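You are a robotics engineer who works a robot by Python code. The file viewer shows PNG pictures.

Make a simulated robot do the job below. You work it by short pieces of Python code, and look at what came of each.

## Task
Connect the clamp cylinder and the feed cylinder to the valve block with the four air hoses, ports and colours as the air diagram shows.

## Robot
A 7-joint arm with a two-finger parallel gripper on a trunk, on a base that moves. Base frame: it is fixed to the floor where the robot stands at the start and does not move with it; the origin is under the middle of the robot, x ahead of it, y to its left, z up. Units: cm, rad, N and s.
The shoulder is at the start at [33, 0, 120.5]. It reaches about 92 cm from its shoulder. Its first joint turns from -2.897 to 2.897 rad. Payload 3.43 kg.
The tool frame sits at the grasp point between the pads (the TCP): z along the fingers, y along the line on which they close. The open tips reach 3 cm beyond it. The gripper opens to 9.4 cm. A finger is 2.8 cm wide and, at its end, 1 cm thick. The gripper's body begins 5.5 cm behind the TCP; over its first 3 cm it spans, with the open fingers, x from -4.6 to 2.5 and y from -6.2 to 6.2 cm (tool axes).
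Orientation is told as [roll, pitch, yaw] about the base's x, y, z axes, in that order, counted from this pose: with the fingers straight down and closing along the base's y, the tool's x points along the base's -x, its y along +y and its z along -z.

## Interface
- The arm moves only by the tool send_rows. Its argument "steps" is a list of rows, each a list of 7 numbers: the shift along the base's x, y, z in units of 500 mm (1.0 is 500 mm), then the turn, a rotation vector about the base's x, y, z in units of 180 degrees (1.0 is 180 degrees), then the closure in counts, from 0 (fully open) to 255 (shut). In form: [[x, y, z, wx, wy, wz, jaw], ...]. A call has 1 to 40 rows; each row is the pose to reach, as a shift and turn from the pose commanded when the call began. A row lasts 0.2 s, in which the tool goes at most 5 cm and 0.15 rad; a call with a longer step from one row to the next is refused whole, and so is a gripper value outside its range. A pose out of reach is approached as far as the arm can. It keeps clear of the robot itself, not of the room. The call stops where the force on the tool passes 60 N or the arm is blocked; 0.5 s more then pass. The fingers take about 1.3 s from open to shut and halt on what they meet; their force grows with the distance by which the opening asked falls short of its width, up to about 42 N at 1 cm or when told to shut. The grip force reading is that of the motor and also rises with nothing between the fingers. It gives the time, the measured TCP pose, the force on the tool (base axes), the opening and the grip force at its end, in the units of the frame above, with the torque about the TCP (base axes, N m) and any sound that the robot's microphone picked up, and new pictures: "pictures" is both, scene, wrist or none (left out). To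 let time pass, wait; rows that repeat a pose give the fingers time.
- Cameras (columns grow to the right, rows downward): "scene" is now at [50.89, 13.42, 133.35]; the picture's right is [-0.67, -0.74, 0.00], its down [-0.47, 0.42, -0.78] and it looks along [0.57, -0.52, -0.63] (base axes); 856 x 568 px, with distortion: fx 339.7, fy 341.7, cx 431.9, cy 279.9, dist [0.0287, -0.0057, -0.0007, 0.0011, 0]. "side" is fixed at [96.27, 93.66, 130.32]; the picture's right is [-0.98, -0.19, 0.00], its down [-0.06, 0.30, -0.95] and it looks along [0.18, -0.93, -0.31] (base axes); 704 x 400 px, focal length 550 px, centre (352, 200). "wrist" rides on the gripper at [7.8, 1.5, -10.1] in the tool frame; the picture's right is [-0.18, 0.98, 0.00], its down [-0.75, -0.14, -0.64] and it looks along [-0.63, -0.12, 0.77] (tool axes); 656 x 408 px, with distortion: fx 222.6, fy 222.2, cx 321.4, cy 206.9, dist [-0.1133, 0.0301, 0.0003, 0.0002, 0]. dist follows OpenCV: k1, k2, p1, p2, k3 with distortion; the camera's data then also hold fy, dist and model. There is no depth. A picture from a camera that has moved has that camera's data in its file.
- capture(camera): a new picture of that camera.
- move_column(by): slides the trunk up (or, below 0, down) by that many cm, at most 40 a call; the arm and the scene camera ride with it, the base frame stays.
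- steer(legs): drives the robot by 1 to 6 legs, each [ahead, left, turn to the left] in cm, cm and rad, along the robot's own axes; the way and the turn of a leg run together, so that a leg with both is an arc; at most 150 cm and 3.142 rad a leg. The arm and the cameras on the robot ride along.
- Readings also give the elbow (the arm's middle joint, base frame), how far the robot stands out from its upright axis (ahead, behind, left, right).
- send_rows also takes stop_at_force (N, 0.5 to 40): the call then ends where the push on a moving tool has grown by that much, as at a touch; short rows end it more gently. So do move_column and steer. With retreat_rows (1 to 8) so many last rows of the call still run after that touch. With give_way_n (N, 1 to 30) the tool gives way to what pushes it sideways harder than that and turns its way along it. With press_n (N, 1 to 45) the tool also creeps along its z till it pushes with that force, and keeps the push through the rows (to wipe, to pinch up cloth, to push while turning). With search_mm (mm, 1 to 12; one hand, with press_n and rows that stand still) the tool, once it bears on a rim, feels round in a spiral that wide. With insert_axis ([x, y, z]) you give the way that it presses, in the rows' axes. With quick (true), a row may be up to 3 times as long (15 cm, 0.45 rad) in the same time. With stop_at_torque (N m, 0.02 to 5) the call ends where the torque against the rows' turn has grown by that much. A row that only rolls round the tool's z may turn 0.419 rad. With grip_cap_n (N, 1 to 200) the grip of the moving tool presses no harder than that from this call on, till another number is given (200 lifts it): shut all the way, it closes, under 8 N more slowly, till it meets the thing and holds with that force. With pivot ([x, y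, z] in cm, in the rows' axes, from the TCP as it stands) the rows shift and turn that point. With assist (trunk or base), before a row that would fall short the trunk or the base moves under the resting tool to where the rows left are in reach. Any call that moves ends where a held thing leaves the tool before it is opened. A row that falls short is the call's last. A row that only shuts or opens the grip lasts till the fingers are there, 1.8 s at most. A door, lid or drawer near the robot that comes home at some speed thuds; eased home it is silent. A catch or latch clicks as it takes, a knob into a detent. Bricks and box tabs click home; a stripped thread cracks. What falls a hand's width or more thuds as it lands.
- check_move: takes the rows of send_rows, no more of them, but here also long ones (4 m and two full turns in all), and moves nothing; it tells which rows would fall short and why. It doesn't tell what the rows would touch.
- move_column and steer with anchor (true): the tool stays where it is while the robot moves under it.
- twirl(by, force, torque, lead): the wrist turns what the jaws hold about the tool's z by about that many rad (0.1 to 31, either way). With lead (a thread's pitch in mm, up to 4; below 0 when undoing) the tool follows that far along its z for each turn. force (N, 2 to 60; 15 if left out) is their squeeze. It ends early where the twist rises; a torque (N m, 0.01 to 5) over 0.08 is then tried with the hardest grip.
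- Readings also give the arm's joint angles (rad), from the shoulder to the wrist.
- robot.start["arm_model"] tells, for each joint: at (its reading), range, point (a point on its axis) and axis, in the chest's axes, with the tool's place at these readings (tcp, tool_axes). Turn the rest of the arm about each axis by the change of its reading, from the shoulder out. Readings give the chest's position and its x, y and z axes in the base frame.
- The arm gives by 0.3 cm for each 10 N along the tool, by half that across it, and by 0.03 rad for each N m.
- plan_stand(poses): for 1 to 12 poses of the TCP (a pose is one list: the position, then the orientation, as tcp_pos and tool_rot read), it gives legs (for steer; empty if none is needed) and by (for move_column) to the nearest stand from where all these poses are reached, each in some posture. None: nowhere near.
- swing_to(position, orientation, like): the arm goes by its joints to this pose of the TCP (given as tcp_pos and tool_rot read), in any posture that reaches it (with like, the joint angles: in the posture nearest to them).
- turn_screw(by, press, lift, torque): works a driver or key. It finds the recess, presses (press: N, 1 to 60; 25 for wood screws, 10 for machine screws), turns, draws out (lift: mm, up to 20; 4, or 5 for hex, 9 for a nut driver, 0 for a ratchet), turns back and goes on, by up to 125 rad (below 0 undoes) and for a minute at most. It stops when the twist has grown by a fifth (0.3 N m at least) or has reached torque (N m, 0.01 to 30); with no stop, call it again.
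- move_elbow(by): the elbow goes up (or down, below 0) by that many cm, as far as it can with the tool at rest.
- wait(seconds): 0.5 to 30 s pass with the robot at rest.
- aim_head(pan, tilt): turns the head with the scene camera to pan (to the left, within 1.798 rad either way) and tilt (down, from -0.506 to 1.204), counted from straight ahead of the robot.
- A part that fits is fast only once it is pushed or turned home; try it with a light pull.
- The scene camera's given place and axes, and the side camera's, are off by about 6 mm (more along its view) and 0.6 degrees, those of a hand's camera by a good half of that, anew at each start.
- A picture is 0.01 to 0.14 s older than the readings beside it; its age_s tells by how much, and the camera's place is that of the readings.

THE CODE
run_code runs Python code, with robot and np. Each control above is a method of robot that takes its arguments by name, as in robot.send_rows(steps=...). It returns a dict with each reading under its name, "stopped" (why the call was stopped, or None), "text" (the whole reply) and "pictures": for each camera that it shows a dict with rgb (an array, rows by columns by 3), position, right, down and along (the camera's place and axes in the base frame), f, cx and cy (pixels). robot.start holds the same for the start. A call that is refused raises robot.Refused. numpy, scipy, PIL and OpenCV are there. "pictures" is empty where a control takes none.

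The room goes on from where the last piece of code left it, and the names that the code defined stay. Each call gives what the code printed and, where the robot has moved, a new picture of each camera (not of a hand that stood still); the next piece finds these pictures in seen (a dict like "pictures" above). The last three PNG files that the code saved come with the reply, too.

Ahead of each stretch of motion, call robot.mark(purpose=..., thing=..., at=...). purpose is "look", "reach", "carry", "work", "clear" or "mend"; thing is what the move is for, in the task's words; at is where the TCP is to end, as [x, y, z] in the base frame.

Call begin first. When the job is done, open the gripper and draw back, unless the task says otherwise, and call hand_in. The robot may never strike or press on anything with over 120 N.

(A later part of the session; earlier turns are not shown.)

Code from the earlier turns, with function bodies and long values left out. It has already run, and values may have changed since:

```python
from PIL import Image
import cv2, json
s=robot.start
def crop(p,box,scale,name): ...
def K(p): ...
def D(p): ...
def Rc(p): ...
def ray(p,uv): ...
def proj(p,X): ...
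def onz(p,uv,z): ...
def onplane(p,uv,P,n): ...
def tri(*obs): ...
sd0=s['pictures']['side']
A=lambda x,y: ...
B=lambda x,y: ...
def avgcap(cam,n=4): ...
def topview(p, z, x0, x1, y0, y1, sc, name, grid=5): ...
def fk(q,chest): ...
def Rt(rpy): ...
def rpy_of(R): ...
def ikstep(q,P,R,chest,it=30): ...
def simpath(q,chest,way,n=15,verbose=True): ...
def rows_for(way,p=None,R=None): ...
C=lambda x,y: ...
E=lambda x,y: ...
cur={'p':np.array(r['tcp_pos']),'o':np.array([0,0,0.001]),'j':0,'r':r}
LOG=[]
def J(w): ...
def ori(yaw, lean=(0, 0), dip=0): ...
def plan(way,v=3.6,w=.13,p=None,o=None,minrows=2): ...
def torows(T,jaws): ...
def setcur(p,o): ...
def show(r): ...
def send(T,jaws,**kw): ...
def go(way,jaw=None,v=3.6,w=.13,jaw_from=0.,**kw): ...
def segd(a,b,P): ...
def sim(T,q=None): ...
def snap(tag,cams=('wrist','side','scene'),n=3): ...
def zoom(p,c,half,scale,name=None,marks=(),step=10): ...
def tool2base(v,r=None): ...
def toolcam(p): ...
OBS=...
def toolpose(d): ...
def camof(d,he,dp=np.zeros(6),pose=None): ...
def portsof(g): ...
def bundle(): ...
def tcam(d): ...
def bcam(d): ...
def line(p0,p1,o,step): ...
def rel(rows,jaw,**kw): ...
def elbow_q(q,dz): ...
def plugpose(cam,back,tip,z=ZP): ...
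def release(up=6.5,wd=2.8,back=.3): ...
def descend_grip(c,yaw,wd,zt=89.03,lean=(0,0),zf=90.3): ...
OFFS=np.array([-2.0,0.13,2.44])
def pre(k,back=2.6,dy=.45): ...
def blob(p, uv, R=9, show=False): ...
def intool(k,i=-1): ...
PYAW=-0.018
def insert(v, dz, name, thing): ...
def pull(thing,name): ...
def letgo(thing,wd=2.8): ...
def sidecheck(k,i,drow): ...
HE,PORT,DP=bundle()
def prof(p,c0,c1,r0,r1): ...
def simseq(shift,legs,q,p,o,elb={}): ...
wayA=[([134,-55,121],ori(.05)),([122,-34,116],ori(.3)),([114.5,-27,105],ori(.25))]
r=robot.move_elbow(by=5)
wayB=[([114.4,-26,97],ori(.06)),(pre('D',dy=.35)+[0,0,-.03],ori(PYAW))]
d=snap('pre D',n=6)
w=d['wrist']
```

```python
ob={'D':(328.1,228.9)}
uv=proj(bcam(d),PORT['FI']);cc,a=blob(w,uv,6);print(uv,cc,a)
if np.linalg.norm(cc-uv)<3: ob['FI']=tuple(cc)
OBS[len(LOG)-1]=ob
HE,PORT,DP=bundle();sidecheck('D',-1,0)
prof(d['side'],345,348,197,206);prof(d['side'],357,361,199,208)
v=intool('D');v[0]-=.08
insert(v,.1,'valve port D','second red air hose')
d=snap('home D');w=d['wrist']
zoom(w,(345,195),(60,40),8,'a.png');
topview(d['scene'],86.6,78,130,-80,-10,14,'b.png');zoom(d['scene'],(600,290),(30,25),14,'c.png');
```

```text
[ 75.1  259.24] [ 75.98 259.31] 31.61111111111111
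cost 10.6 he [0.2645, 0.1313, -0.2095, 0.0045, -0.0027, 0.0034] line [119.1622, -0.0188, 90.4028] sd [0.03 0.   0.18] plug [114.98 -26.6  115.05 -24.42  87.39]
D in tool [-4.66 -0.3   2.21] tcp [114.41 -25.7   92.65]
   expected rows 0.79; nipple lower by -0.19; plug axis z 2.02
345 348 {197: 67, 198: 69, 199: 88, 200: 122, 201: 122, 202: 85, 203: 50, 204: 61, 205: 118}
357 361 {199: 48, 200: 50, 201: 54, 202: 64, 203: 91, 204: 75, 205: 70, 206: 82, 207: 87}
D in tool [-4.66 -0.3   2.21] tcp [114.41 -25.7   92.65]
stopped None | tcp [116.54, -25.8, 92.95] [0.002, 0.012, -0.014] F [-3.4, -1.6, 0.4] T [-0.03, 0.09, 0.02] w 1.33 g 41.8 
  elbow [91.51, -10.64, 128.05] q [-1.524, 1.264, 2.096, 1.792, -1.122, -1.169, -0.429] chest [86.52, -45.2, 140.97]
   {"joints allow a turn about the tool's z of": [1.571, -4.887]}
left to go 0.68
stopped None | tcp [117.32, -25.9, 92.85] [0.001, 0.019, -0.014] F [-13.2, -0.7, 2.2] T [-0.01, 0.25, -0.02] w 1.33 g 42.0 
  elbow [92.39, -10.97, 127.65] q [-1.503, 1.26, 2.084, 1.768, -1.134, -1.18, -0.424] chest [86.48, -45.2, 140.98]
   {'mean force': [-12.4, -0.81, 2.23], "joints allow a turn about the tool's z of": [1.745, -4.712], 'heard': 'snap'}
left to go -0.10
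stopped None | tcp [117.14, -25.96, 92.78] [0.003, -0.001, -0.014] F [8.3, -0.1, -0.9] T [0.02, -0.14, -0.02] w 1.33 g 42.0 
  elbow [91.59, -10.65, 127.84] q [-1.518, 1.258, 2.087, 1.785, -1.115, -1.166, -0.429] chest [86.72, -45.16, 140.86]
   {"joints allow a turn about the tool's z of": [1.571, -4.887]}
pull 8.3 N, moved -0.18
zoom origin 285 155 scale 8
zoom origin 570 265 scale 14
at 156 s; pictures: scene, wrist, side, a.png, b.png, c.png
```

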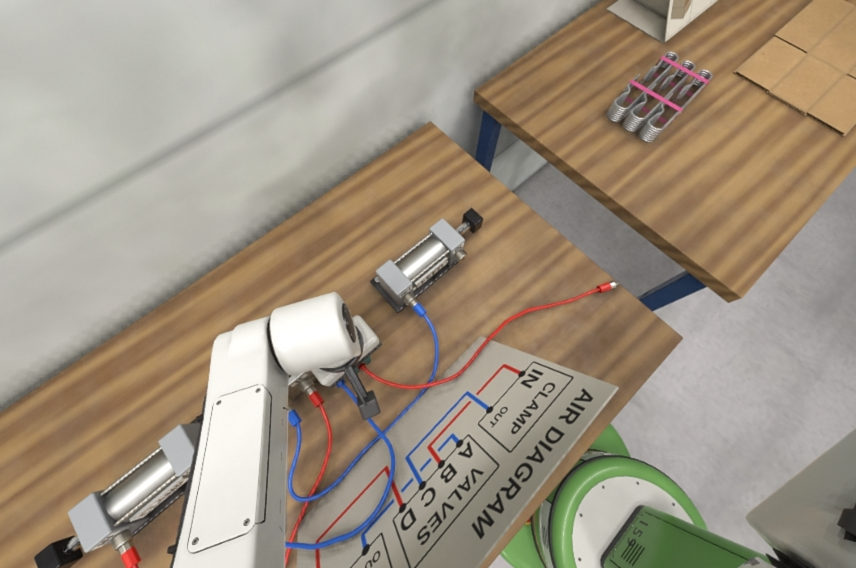

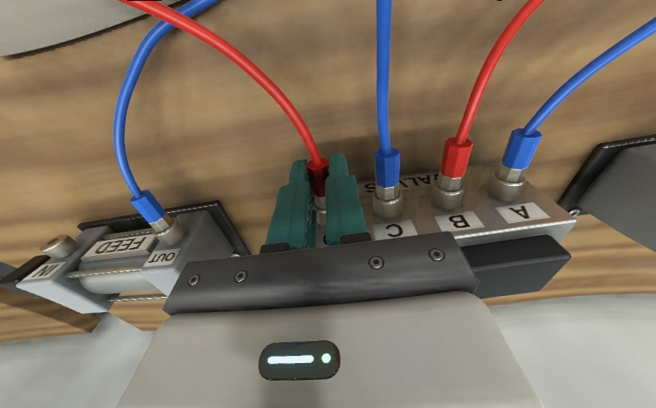

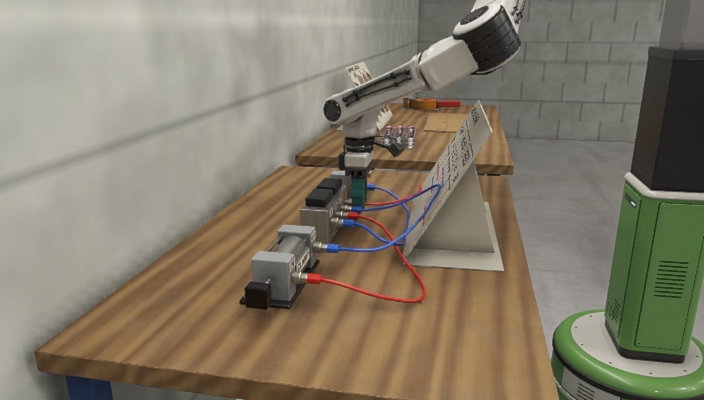

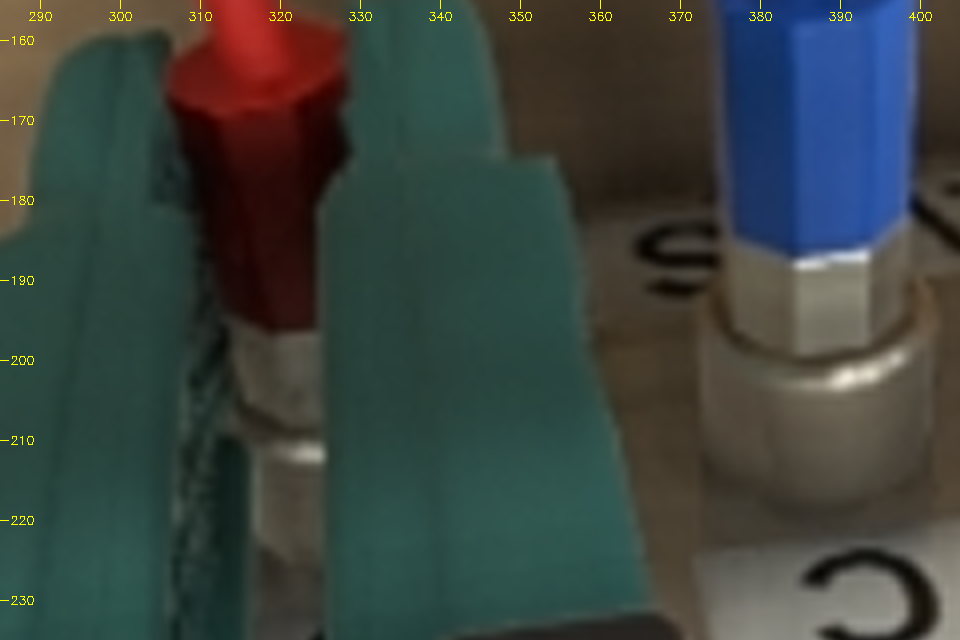

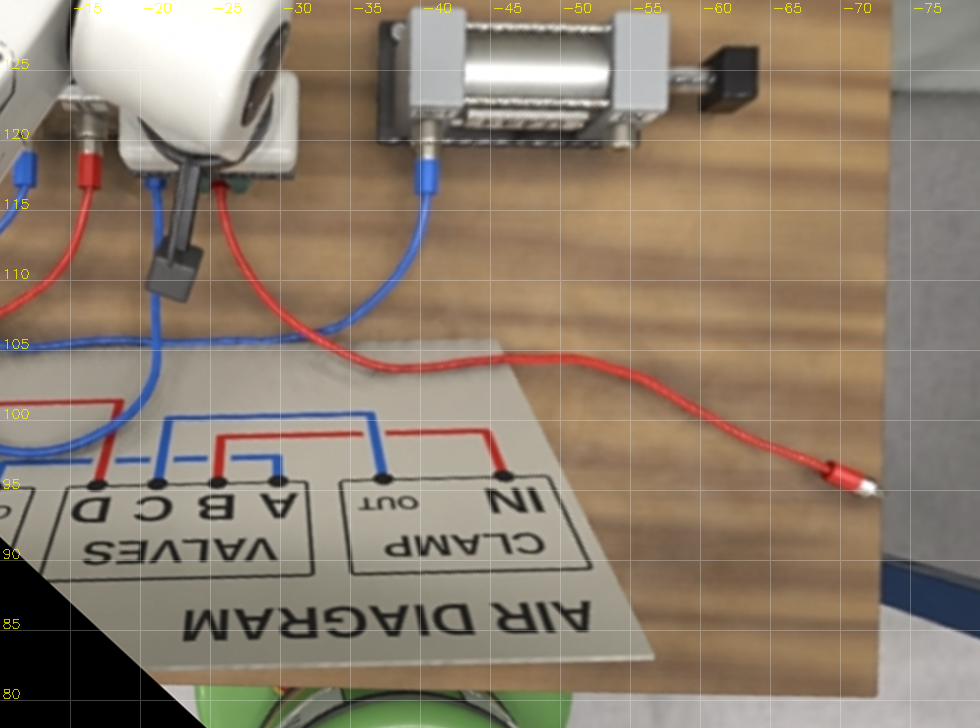

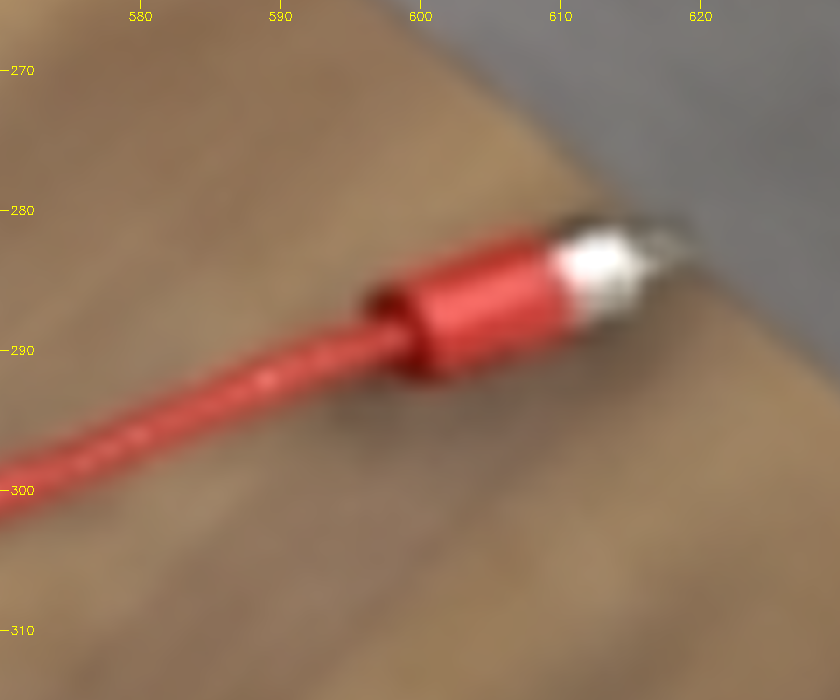

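```python
c,yaw=plugpose(d['scene'],(598.6,288.7),(619,282))
p=cur['p']
way=[(p+[-.4,0,4.5],ori(PYAW)),([113,-42,101],ori(-.7)),([104,-63,100],ori(-1.65)),([c[0],c[1],93.2],ori(yaw))]
T=plan(way+[([c[0],c[1],89],ori(yaw))]);q=sim(T)
way2=[([c[0]+1,c[1]+.5,92.5],ori(yaw+.1)),([105,-65,95.5],ori(-1.1)),([111.5,-56,94],ori(-.35)),(pre('FI'),ori(PYAW))]
T2=plan(way2,p=T[-1][:3],o=T[-1][3:],v=2.5);sim(T2,q)
ck=robot.check_move(steps=torows(T,[cur['j']]*len(T)))['text'];print(ck)
if ck.startswith('every'):
    letgo('second red air hose at valve port D',2.4)
    robot.mark(purpose="reach",thing="second red air hose, second plug",at=[float(c[0]),float(c[1]),89])
    go(way,jaw=J(3.0),jaw_from=.3)
    d=snap('above red2N');w=d['wrist']
    zoom(w,(325,160),(50,50),9,'a.png');
```

```text
centre [ 96.05 -70.11  86.6 ] yaw -2.000 len 4.45
rows 21 dist to card upper/fore/hand/finger/cam [16.45 14.84 14.71 10.48 12.79] elbow [115.77 -44.6  117.53] q [-0.13  0.94  2.13  1.98 -0.77 -1.41 -0.11] err 0.000
rows 18 dist to card upper/fore/hand/finger/cam [13.22 13.49 14.65 10.77 10.22] elbow [103.01 -21.22 117.4 ] q [-1.09  0.93  2.02  2.04 -0.81 -1.53 -1.1 ] err 0.000
every row is in reach
stopped None | tcp [117.16, -25.92, 92.76] [0.003, -0.001, -0.014] F [-0.5, -0.3, 0.9] T [0.0, -0.04, 0.02] w 2.35 g 0.0 
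  elbow [91.59, -10.64, 127.75] q [-1.517, 1.257, 2.086, 1.782, -1.115, -1.166, -0.428] chest [86.58, -45.04, 140.95]
   {'mean force': [-0.41, -0.54, -0.27], "joints allow a turn about the tool's z of": [1.745, -4.887]}
stopped None | tcp [96.24, -70.18, 93.14] [-0.001, 0.002, -2.003] F [-0.8, -0.1, 0.0] T [0.02, -0.03, 0.03] w 2.95 g 0.1 
  elbow [116.54, -44.69, 119.12] q [-0.124, 0.981, 2.073, 2.075, -0.822, -1.492, -0.134] chest [86.58, -45.06, 140.94]
   {"joints allow a turn about the tool's z of": [3.84, -3.84]}
zoom origin 275 110 scale 9
at 162 s; pictures: scene, wrist, side, a.png
```

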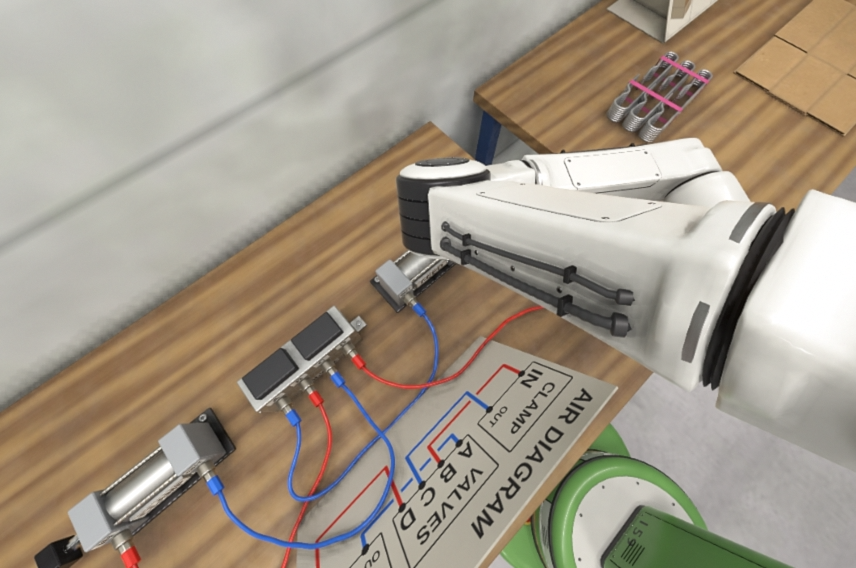

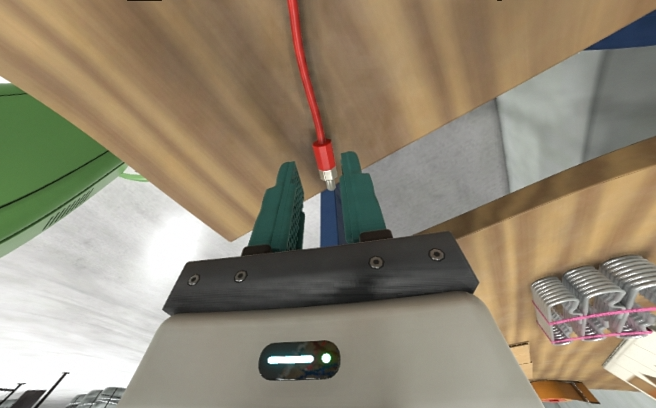

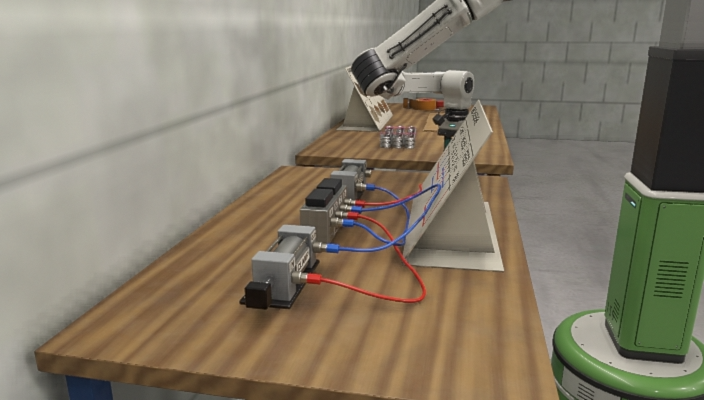

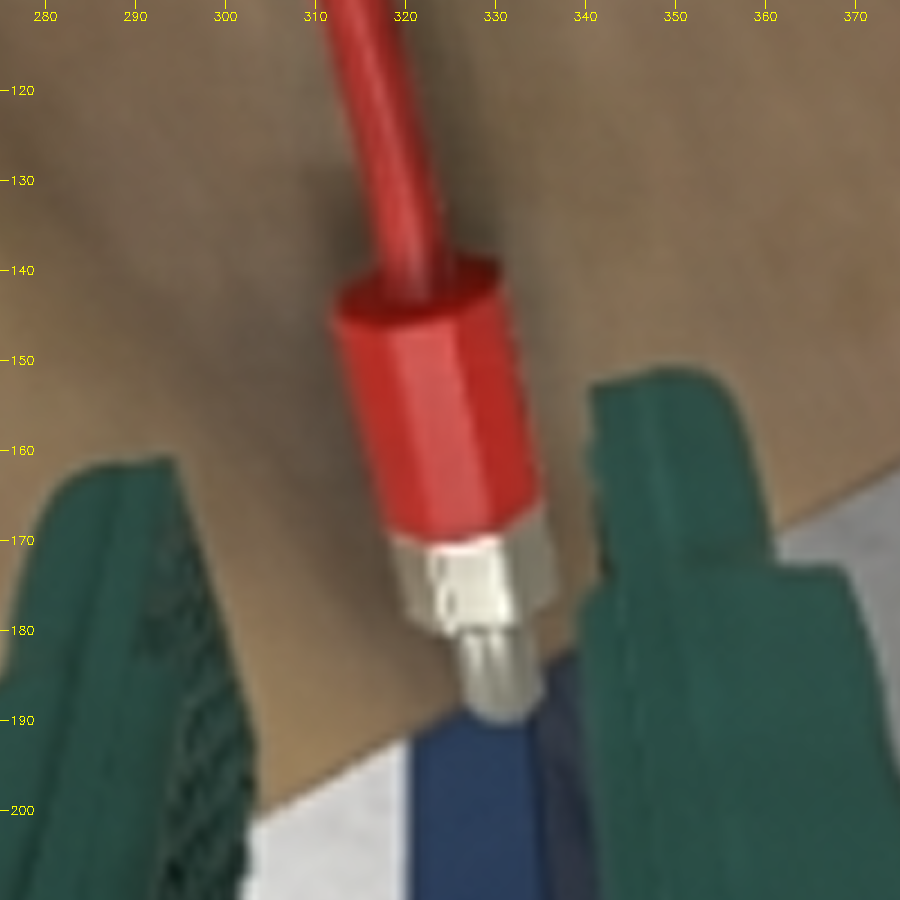

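```python
c,yaw=plugpose(bcam(d),(321.4,142.3),(331.2,190),z=86.65)
r=descend_grip(c,yaw,3.0,zt=89.05)
if r['gripper_width']>2: r=send(np.array([np.r_[cur['p'],cur['o']]]),255)
g=snap('grasp red2N');im1=zoom(g['wrist'],(325,190),(40,40),8)
if 1.2<r['gripper_width']<1.55:
    robot.mark(purpose="carry",thing="second red air hose, second plug, to FEED IN",at=[float(x) for x in PORT['FI']+OFFS])
    way2=[([c[0]+1,c[1]+.5,92.5],ori(yaw+.1)),([105,-65,95.5],ori(-1.1)),([111.5,-55.5,94],ori(-.35)),(pre('FI',dy=.45)+[0,0,-.05],ori(PYAW))]
    sim(plan(way2,v=2.5));go(way2,v=2.5)
    d=snap('pre FI',n=6);w=d['wrist']
    Image.fromarray(np.hstack([im1,zoom(w,(325,205),(40,40),8,marks=[proj(bcam(d),PORT['FI'])])])).save('a.png')
    zoom(d['side'],(376,174),(18,14),26,'b.png');
```

```text
centre [ 96.12 -70.57  86.65] yaw -1.999 len 4.77
stopped None | tcp [95.97, -70.56, 90.17] [-0.003, 0.002, -2.005] F [0.0, 0.3, 0.2] T [0.01, -0.01, 0.01] w 2.95 g 0.0 
  elbow [115.8, -45.12, 117.74] q [-0.119, 0.949, 2.103, 1.997, -0.789, -1.438, -0.103] chest [86.58, -45.06, 140.94]
   {"joints allow a turn about the tool's z of": [3.84, -3.665]}
stopped None | tcp [96.13, -70.58, 89.02] [-0.001, 0.002, -2.005] F [0.4, 0.0, 1.0] T [-0.01, -0.01, -0.03] w 2.95 g 0.0 
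  elbow [115.45, -44.89, 117.28] q [-0.12, 0.937, 2.121, 1.969, -0.773, -1.414, -0.094] chest [86.58, -45.06, 140.94]
   {"joints allow a turn about the tool's z of": [3.84, -3.665]}
stopped None | tcp [96.15, -70.59, 89.02] [-0.001, 0.002, -2.005] F [-0.7, 0.1, 1.0] T [-0.01, -0.04, 0.0] w 1.37 g 42.1 
  elbow [115.78, -44.61, 117.3] q [-0.12, 0.939, 2.121, 1.969, -0.773, -1.414, -0.094] chest [86.58, -45.06, 140.94]
   {'mean force': [-0.11, 0.0, 0.91], "joints allow a turn about the tool's z of": [3.84, -3.665]}
zoom origin 285 150 scale 8
rows 18 dist to card upper/fore/hand/finger/cam [12.97 13.22 14.63 10.75 10.03] elbow [102.79 -21.28 117.25] q [-1.09  0.92  2.02  2.03 -0.8  -1.53 -1.09] err 0.000
stopped None | tcp [113.91, -52.34, 92.74] [-0.003, 0.004, -0.021] F [1.1, 0.6, -0.1] T [-0.04, -0.03, 0.04] w 1.37 g 42.2 
  elbow [102.72, -21.49, 116.99] q [-1.094, 0.922, 2.021, 2.03, -0.806, -1.525, -1.084] chest [86.59, -45.05, 140.99]
   {"joints allow a turn about the tool's z of": [4.712, -2.618]}
zoom origin 285 165 scale 8
zoom origin 358 160 scale 26
at 169 s; pictures: scene, wrist, side, a.png, b.png
```

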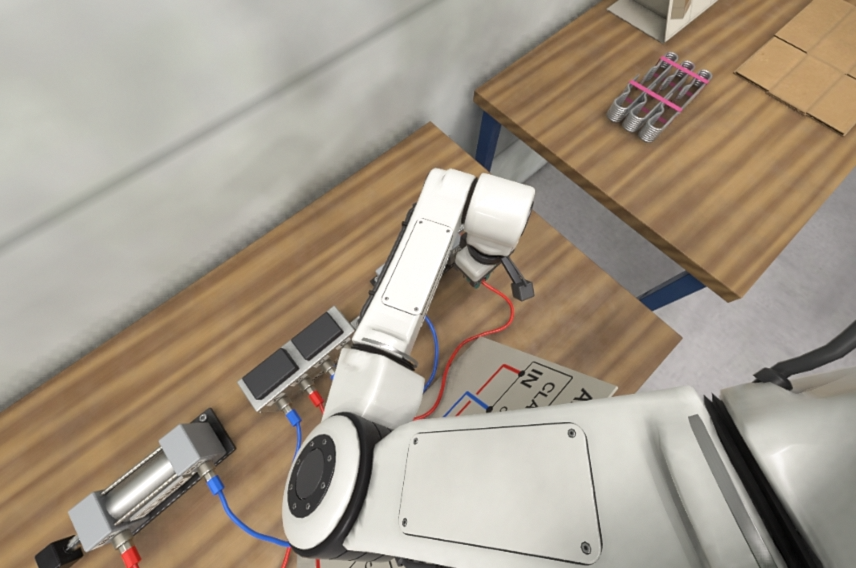

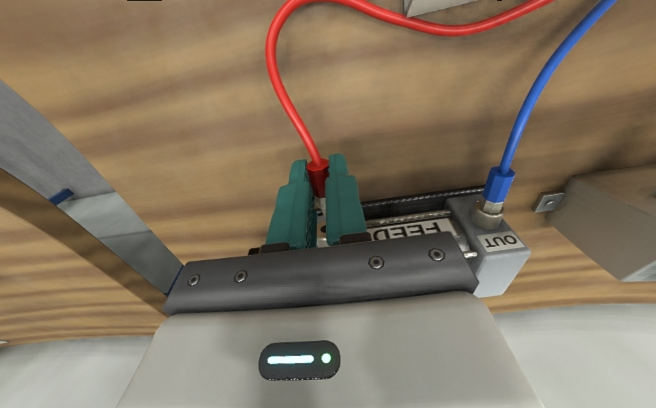

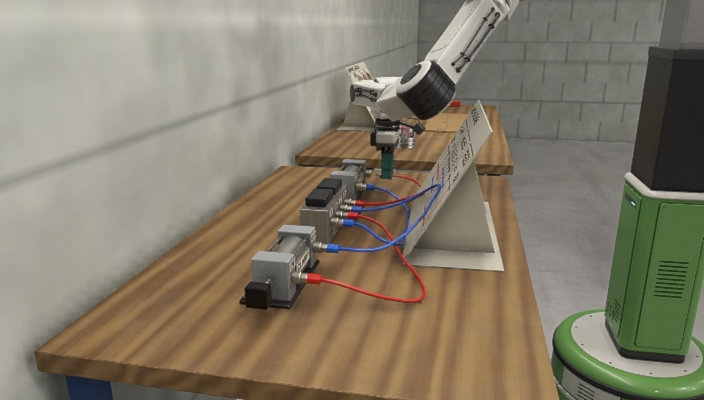

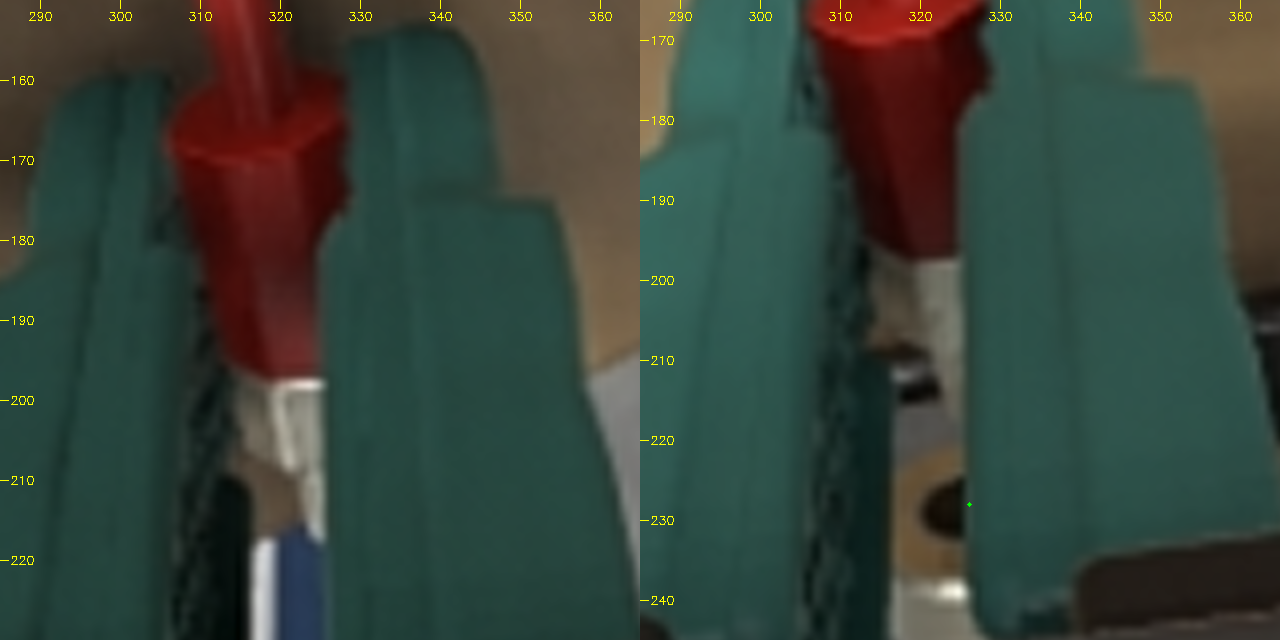

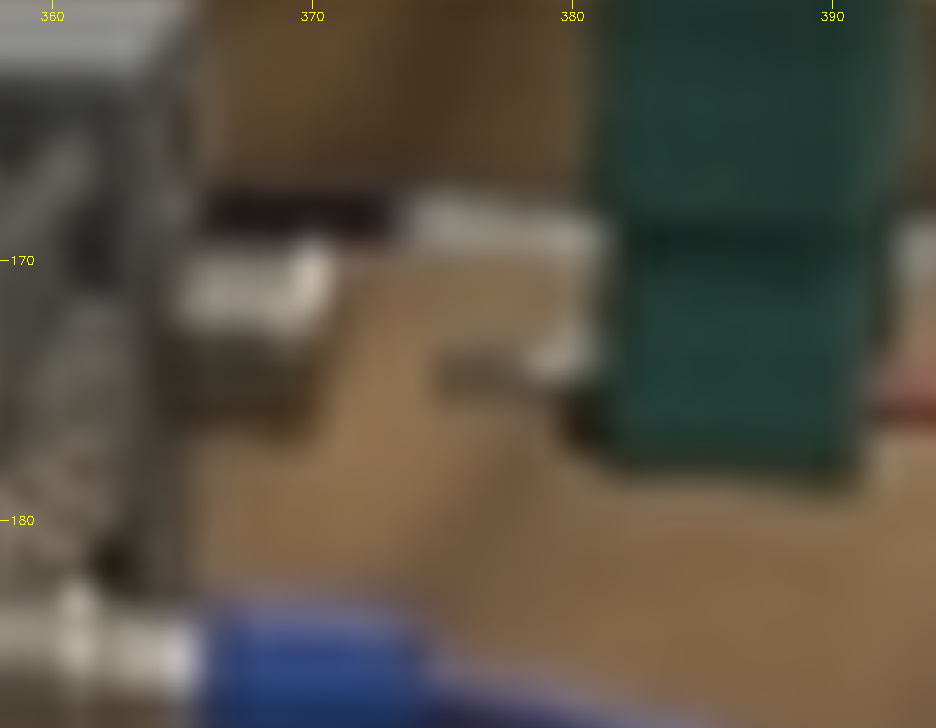

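```python
OBS[len(LOG)-1]={'FI':(325.4,228.3)}
HE,PORT,DP=bundle();sidecheck('FI',-1,1.1)
v=intool('FI')
insert(v,.1,'FEED IN','second red air hose')
d=snap('home FI');w=d['wrist']
zoom(w,(325,195),(40,40),8,'a.png');
```

```text
cost 10.7 he [0.2659, 0.1361, -0.223, 0.0046, -0.0027, 0.0033] line [119.1669, -0.0186, 90.4129] sd [0.03 0.   0.18] plug [114.98 -26.6  115.05 -24.42  87.4 ]
FI in tool [-4.67 -0.52  2.33] tcp [113.91 -52.35  92.76]
   expected rows 0.79; nipple lower by 0.09; plug axis z 2.42
FI in tool [-4.67 -0.52  2.33] tcp [113.91 -52.35  92.76]
stopped None | tcp [116.02, -52.91, 92.84] [0.002, 0.013, -0.019] F [-5.5, 2.9, -1.9] T [0.07, 0.17, 0.1] w 1.37 g 42.1 
  elbow [104.05, -22.36, 116.98] q [-1.042, 0.911, 1.96, 1.967, -0.831, -1.539, -1.056] chest [86.56, -45.03, 140.99]
   {"joints allow a turn about the tool's z of": [4.712, -2.618]}
left to go 0.55
stopped None | tcp [116.68, -52.88, 92.85] [0.002, 0.022, -0.02] F [-14.8, 5.7, 0.1] T [0.09, 0.3, 0.17] w 1.37 g 42.1 
  elbow [104.49, -22.76, 117.03] q [-1.028, 0.911, 1.941, 1.943, -0.846, -1.539, -1.037] chest [86.53, -45.04, 141.0]
   {'mean force': [-12.06, 3.51, -0.06], "joints allow a turn about the tool's z of": [4.712, -2.793], 'heard': 'snap'}
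left to go -0.11
stopped None | tcp [116.57, -52.87, 92.69] [-0.002, 0.002, -0.017] F [6.3, -1.1, -2.9] T [-0.03, -0.07, 0.05] w 1.37 g 42.2 
  elbow [104.02, -22.32, 117.48] q [-1.04, 0.911, 1.953, 1.96, -0.826, -1.531, -1.047] chest [86.68, -45.22, 140.97]
   {"joints allow a turn about the tool's z of": [4.712, -2.618]}
pull 6.3 N, moved -0.11
zoom origin 285 155 scale 8
at 174 s; pictures: scene, wrist, side, a.png
```

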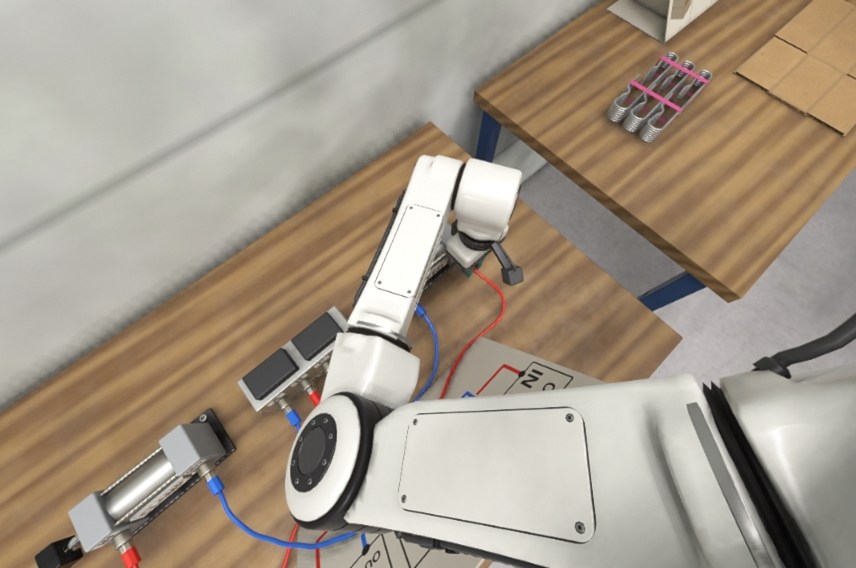

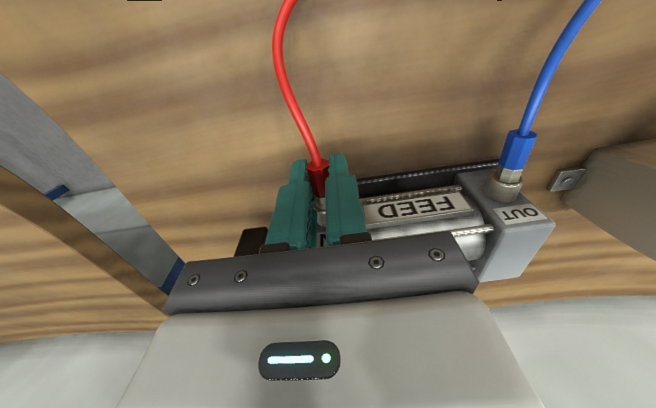

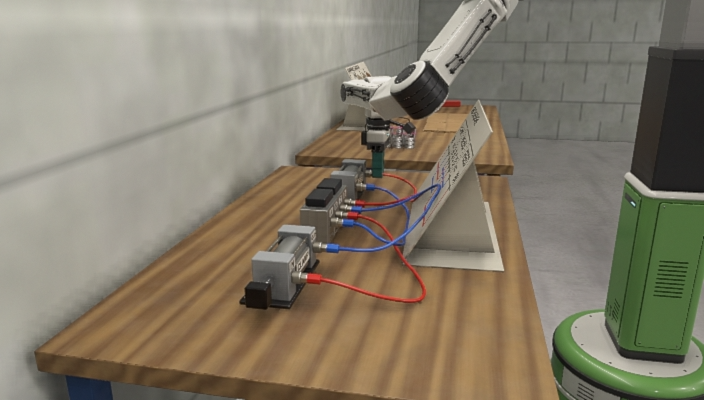

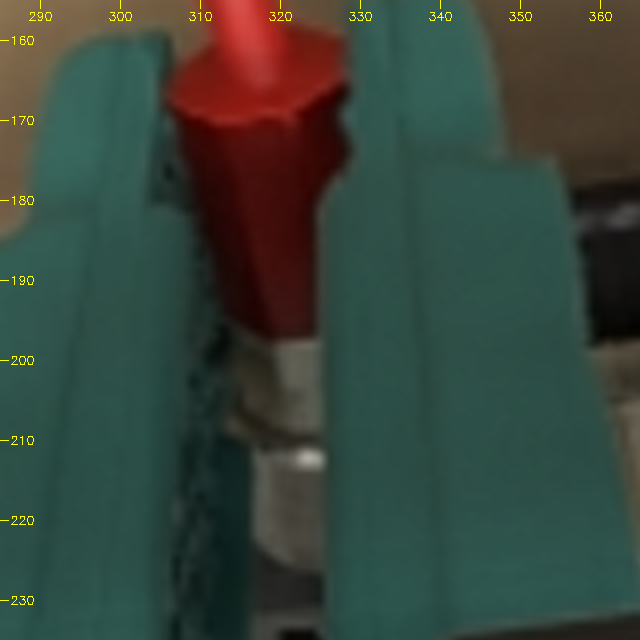

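```python
letgo('second red air hose at FEED IN',2.8)
p=cur['p']
way=[(p+[-.4,-.2,5],ori(PYAW)),([114,-66,109],ori(-.15)),([108,-82,119],ori(-.4))]
sim(plan(way))
robot.mark(purpose="clear",thing="hand away from the air hoses",at=[108,-82,119])
go(way,jaw=0,jaw_from=.25)
d=snap('final',n=6)
topview(d['scene'],90.2,92,134,-66,22,16,'a.png',grid=10);
zoom(d['side'],(380,230),(140,90),5,'b.png');
a=s['pictures']['side']['rgb'].astype(float);b=d['side']['rgb'].astype(float)
Image.fromarray(np.clip(np.abs(a*b.mean()/a.mean()-b)*3,0,255).astype('u1')).resize((1408,800)).save('c.png')
```

```text
stopped None | tcp [116.54, -52.76, 92.85] [-0.004, 0.001, -0.017] F [0.6, 1.0, -1.1] T [0.02, 0.01, 0.0] w 2.88 g 0.1 
  elbow [104.02, -22.39, 117.24] q [-1.044, 0.911, 1.955, 1.963, -0.826, -1.531, -1.047] chest [86.7, -45.07, 140.93]
   {'mean force': [-0.29, -0.28, -0.28], "joints allow a turn about the tool's z of": [4.712, -2.618]}
rows 14 dist to card upper/fore/hand/finger/cam [14.05 14.48 17.27 13.27 12.91] elbow [119.99 -53.96 126.75] q [ 0.16  1.14  1.22  1.87 -1.23 -2.01 -1.48] err 0.000
stopped None | tcp [107.78, -82.16, 119.11] [0.003, -0.002, -0.4] F [0.0, 0.3, -0.1] T [-0.02, 0.01, -0.03] w 9.4 g 0.0 
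  elbow [122.55, -52.83, 135.02] q [0.113, 1.403, 1.461, 1.862, -1.438, -1.724, -1.553] chest [86.71, -45.08, 140.88]
   {"joints allow a turn about the tool's z of": [4.538, -1.396]}
zoom origin 240 140 scale 5
at 178 s; pictures: scene, wrist, side, a.png, b.png, c.png
```

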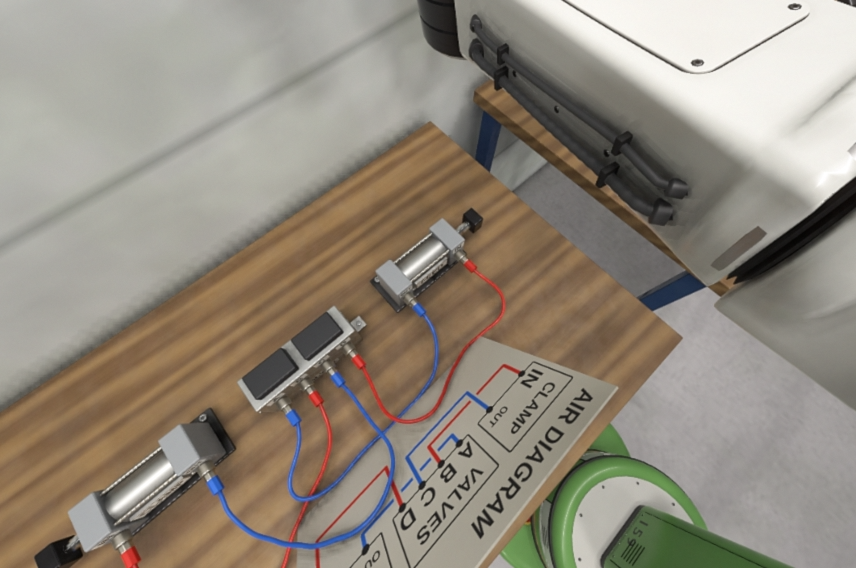

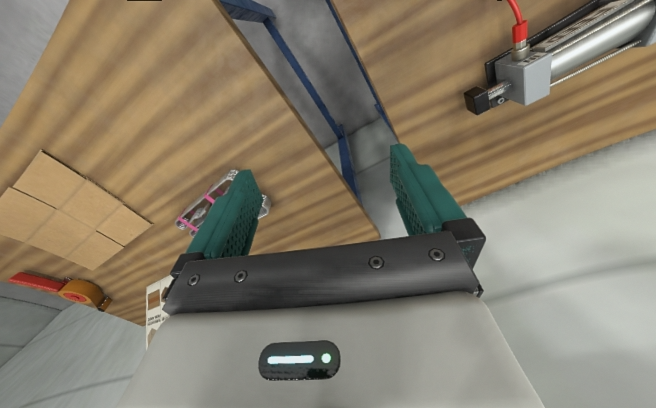

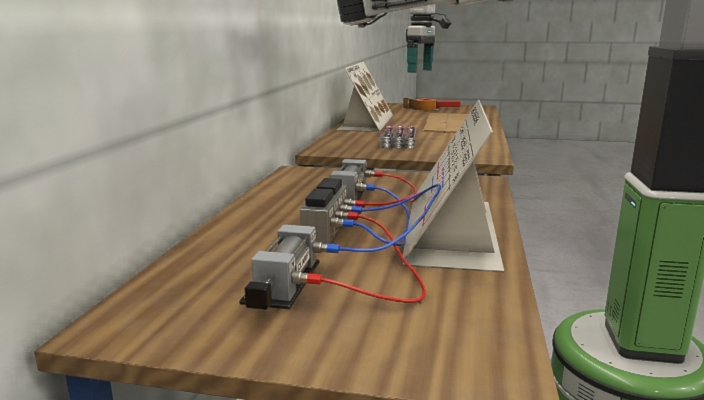

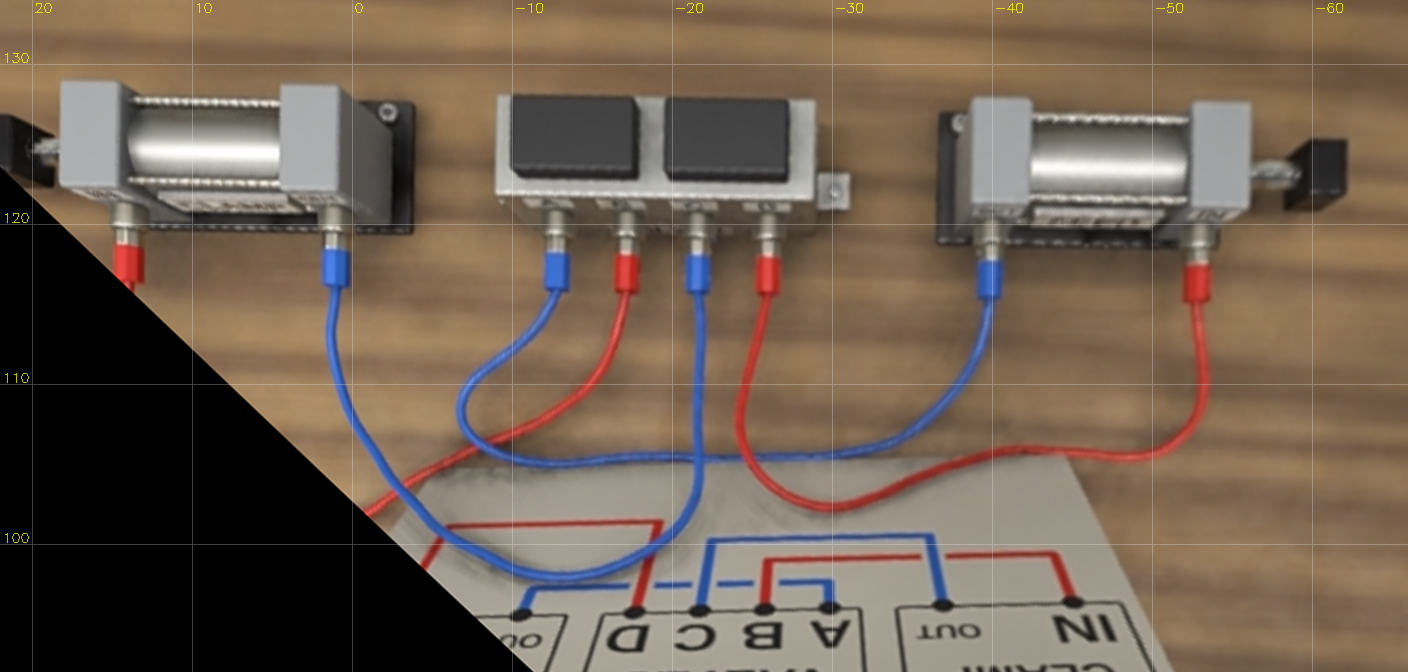

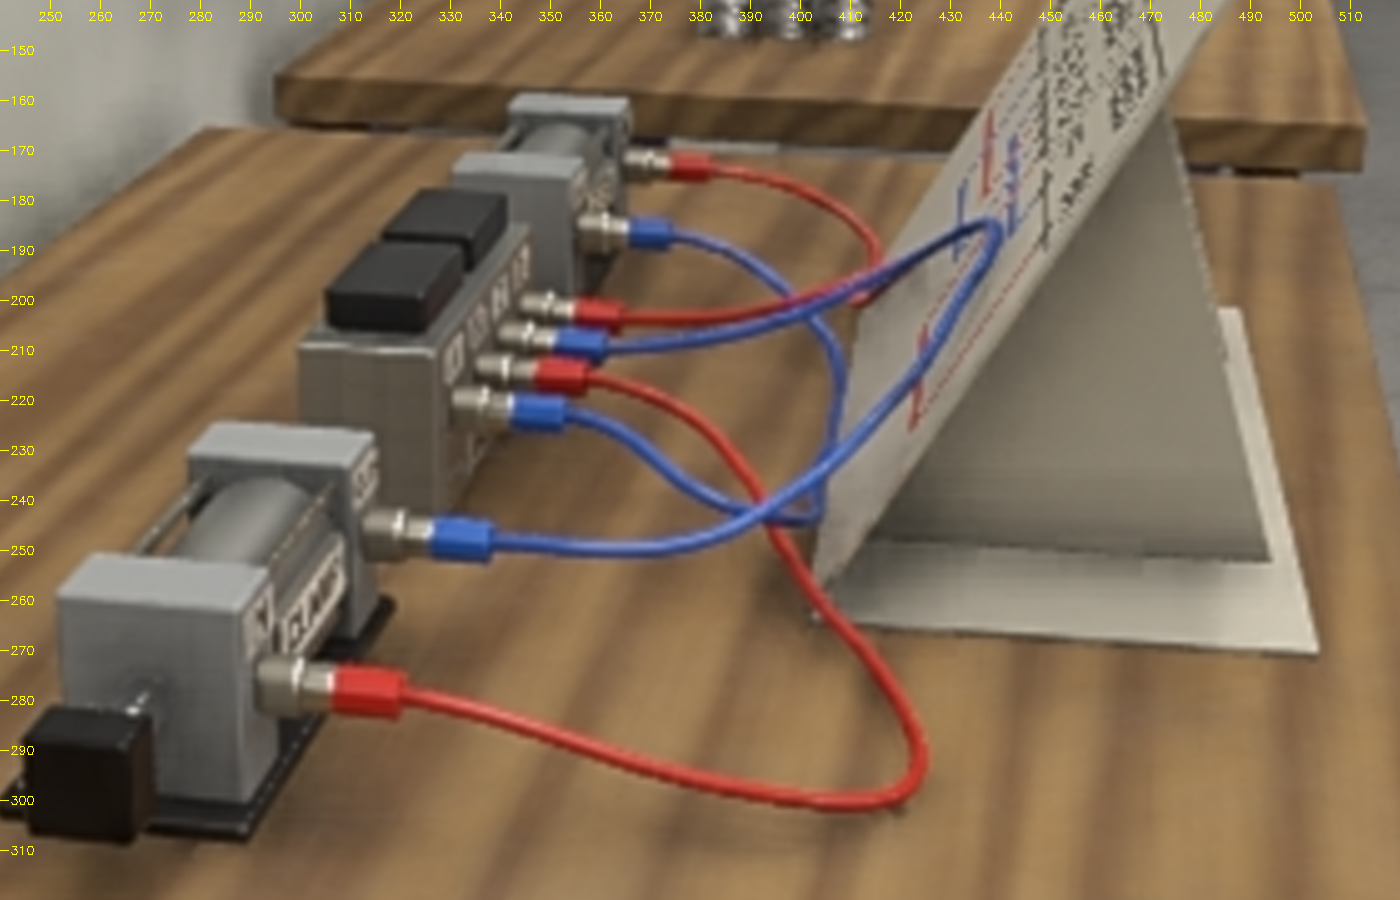

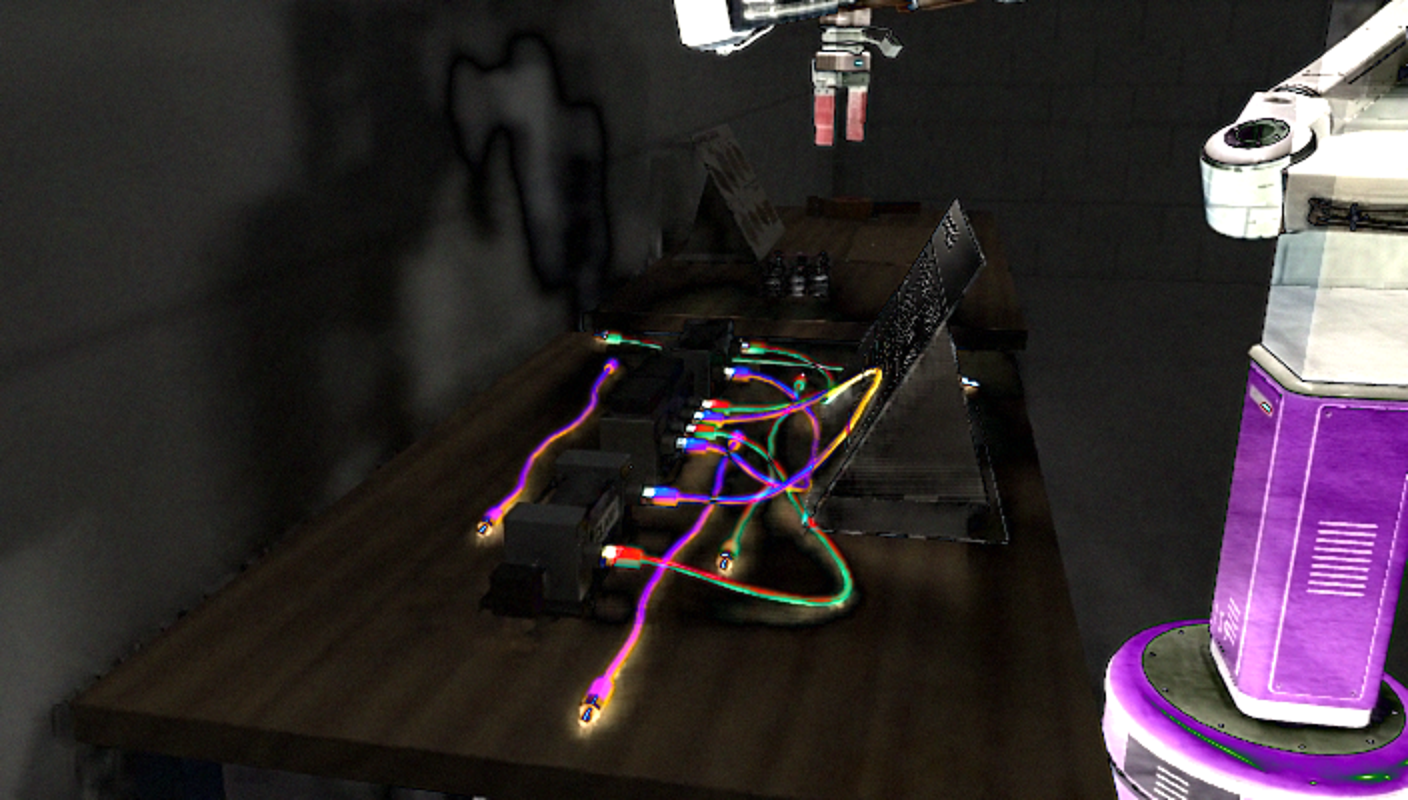

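```python
def shift(a,b,box):
    x0,y0,x1,y1=box;g=lambda p:cv2.GaussianBlur(p['rgb'][y0:y1,x0:x1].astype('f4').mean(2),(0,0),1)
    return cv2.findTransformECC(g(a),g(b),np.eye(2,3,dtype='f4'),cv2.MOTION_TRANSLATION)[1][:,2]
for L in LOG[::3]+[LOG[-1]]:
    print(L['tag'],shift(sd0,L['side'],(470,235,515,280)),shift(sd0,L['side'],(235,280,275,315)))
```

```text
above blue1R [-0.15 -0.06] [ 0.09 -0.11]
pre FO [-0.1   0.04] [ 0.03 -0.08]
pull FO [-0.1   0.03] [ 0.05 -0.08]
pre A [-0.06 -0.09] [ 0.09 -0.08]
grasp red1L [0.05 0.02] [ 0.11 -0.11]
above red1R [-0.1   0.04] [ 0.11 -0.1 ]
grasp red1R [-0.1   0.08] [ 0.09 -0.09]
rim B [0.06 0.05] [ 0.07 -0.08]
above blue2L [-0.04 -0.03] [ 0.06 -0.32]
home CO [ 0.18 -0.08] [ 0.13 -0.09]
grasp blue2R [0.02 0.01] [ 0.04 -0.11]
pre C [-0.05 -0.07] [ 0.06 -0.11]
grasp red2F [-0.05  0.05] [ 0.02 -0.11]
pre D [-0.38  0.32] [ 0.01 -0.1 ]
grasp red2N [-0.03  0.01] [ 0.01 -0.1 ]
final [0.03 0.06] [-0.01 -0.11]
final [0.03 0.06] [-0.01 -0.11]
at 178 s; pictures: none, as the robot has not moved
```

Request:
hand_in()

```text
Handed in.
```

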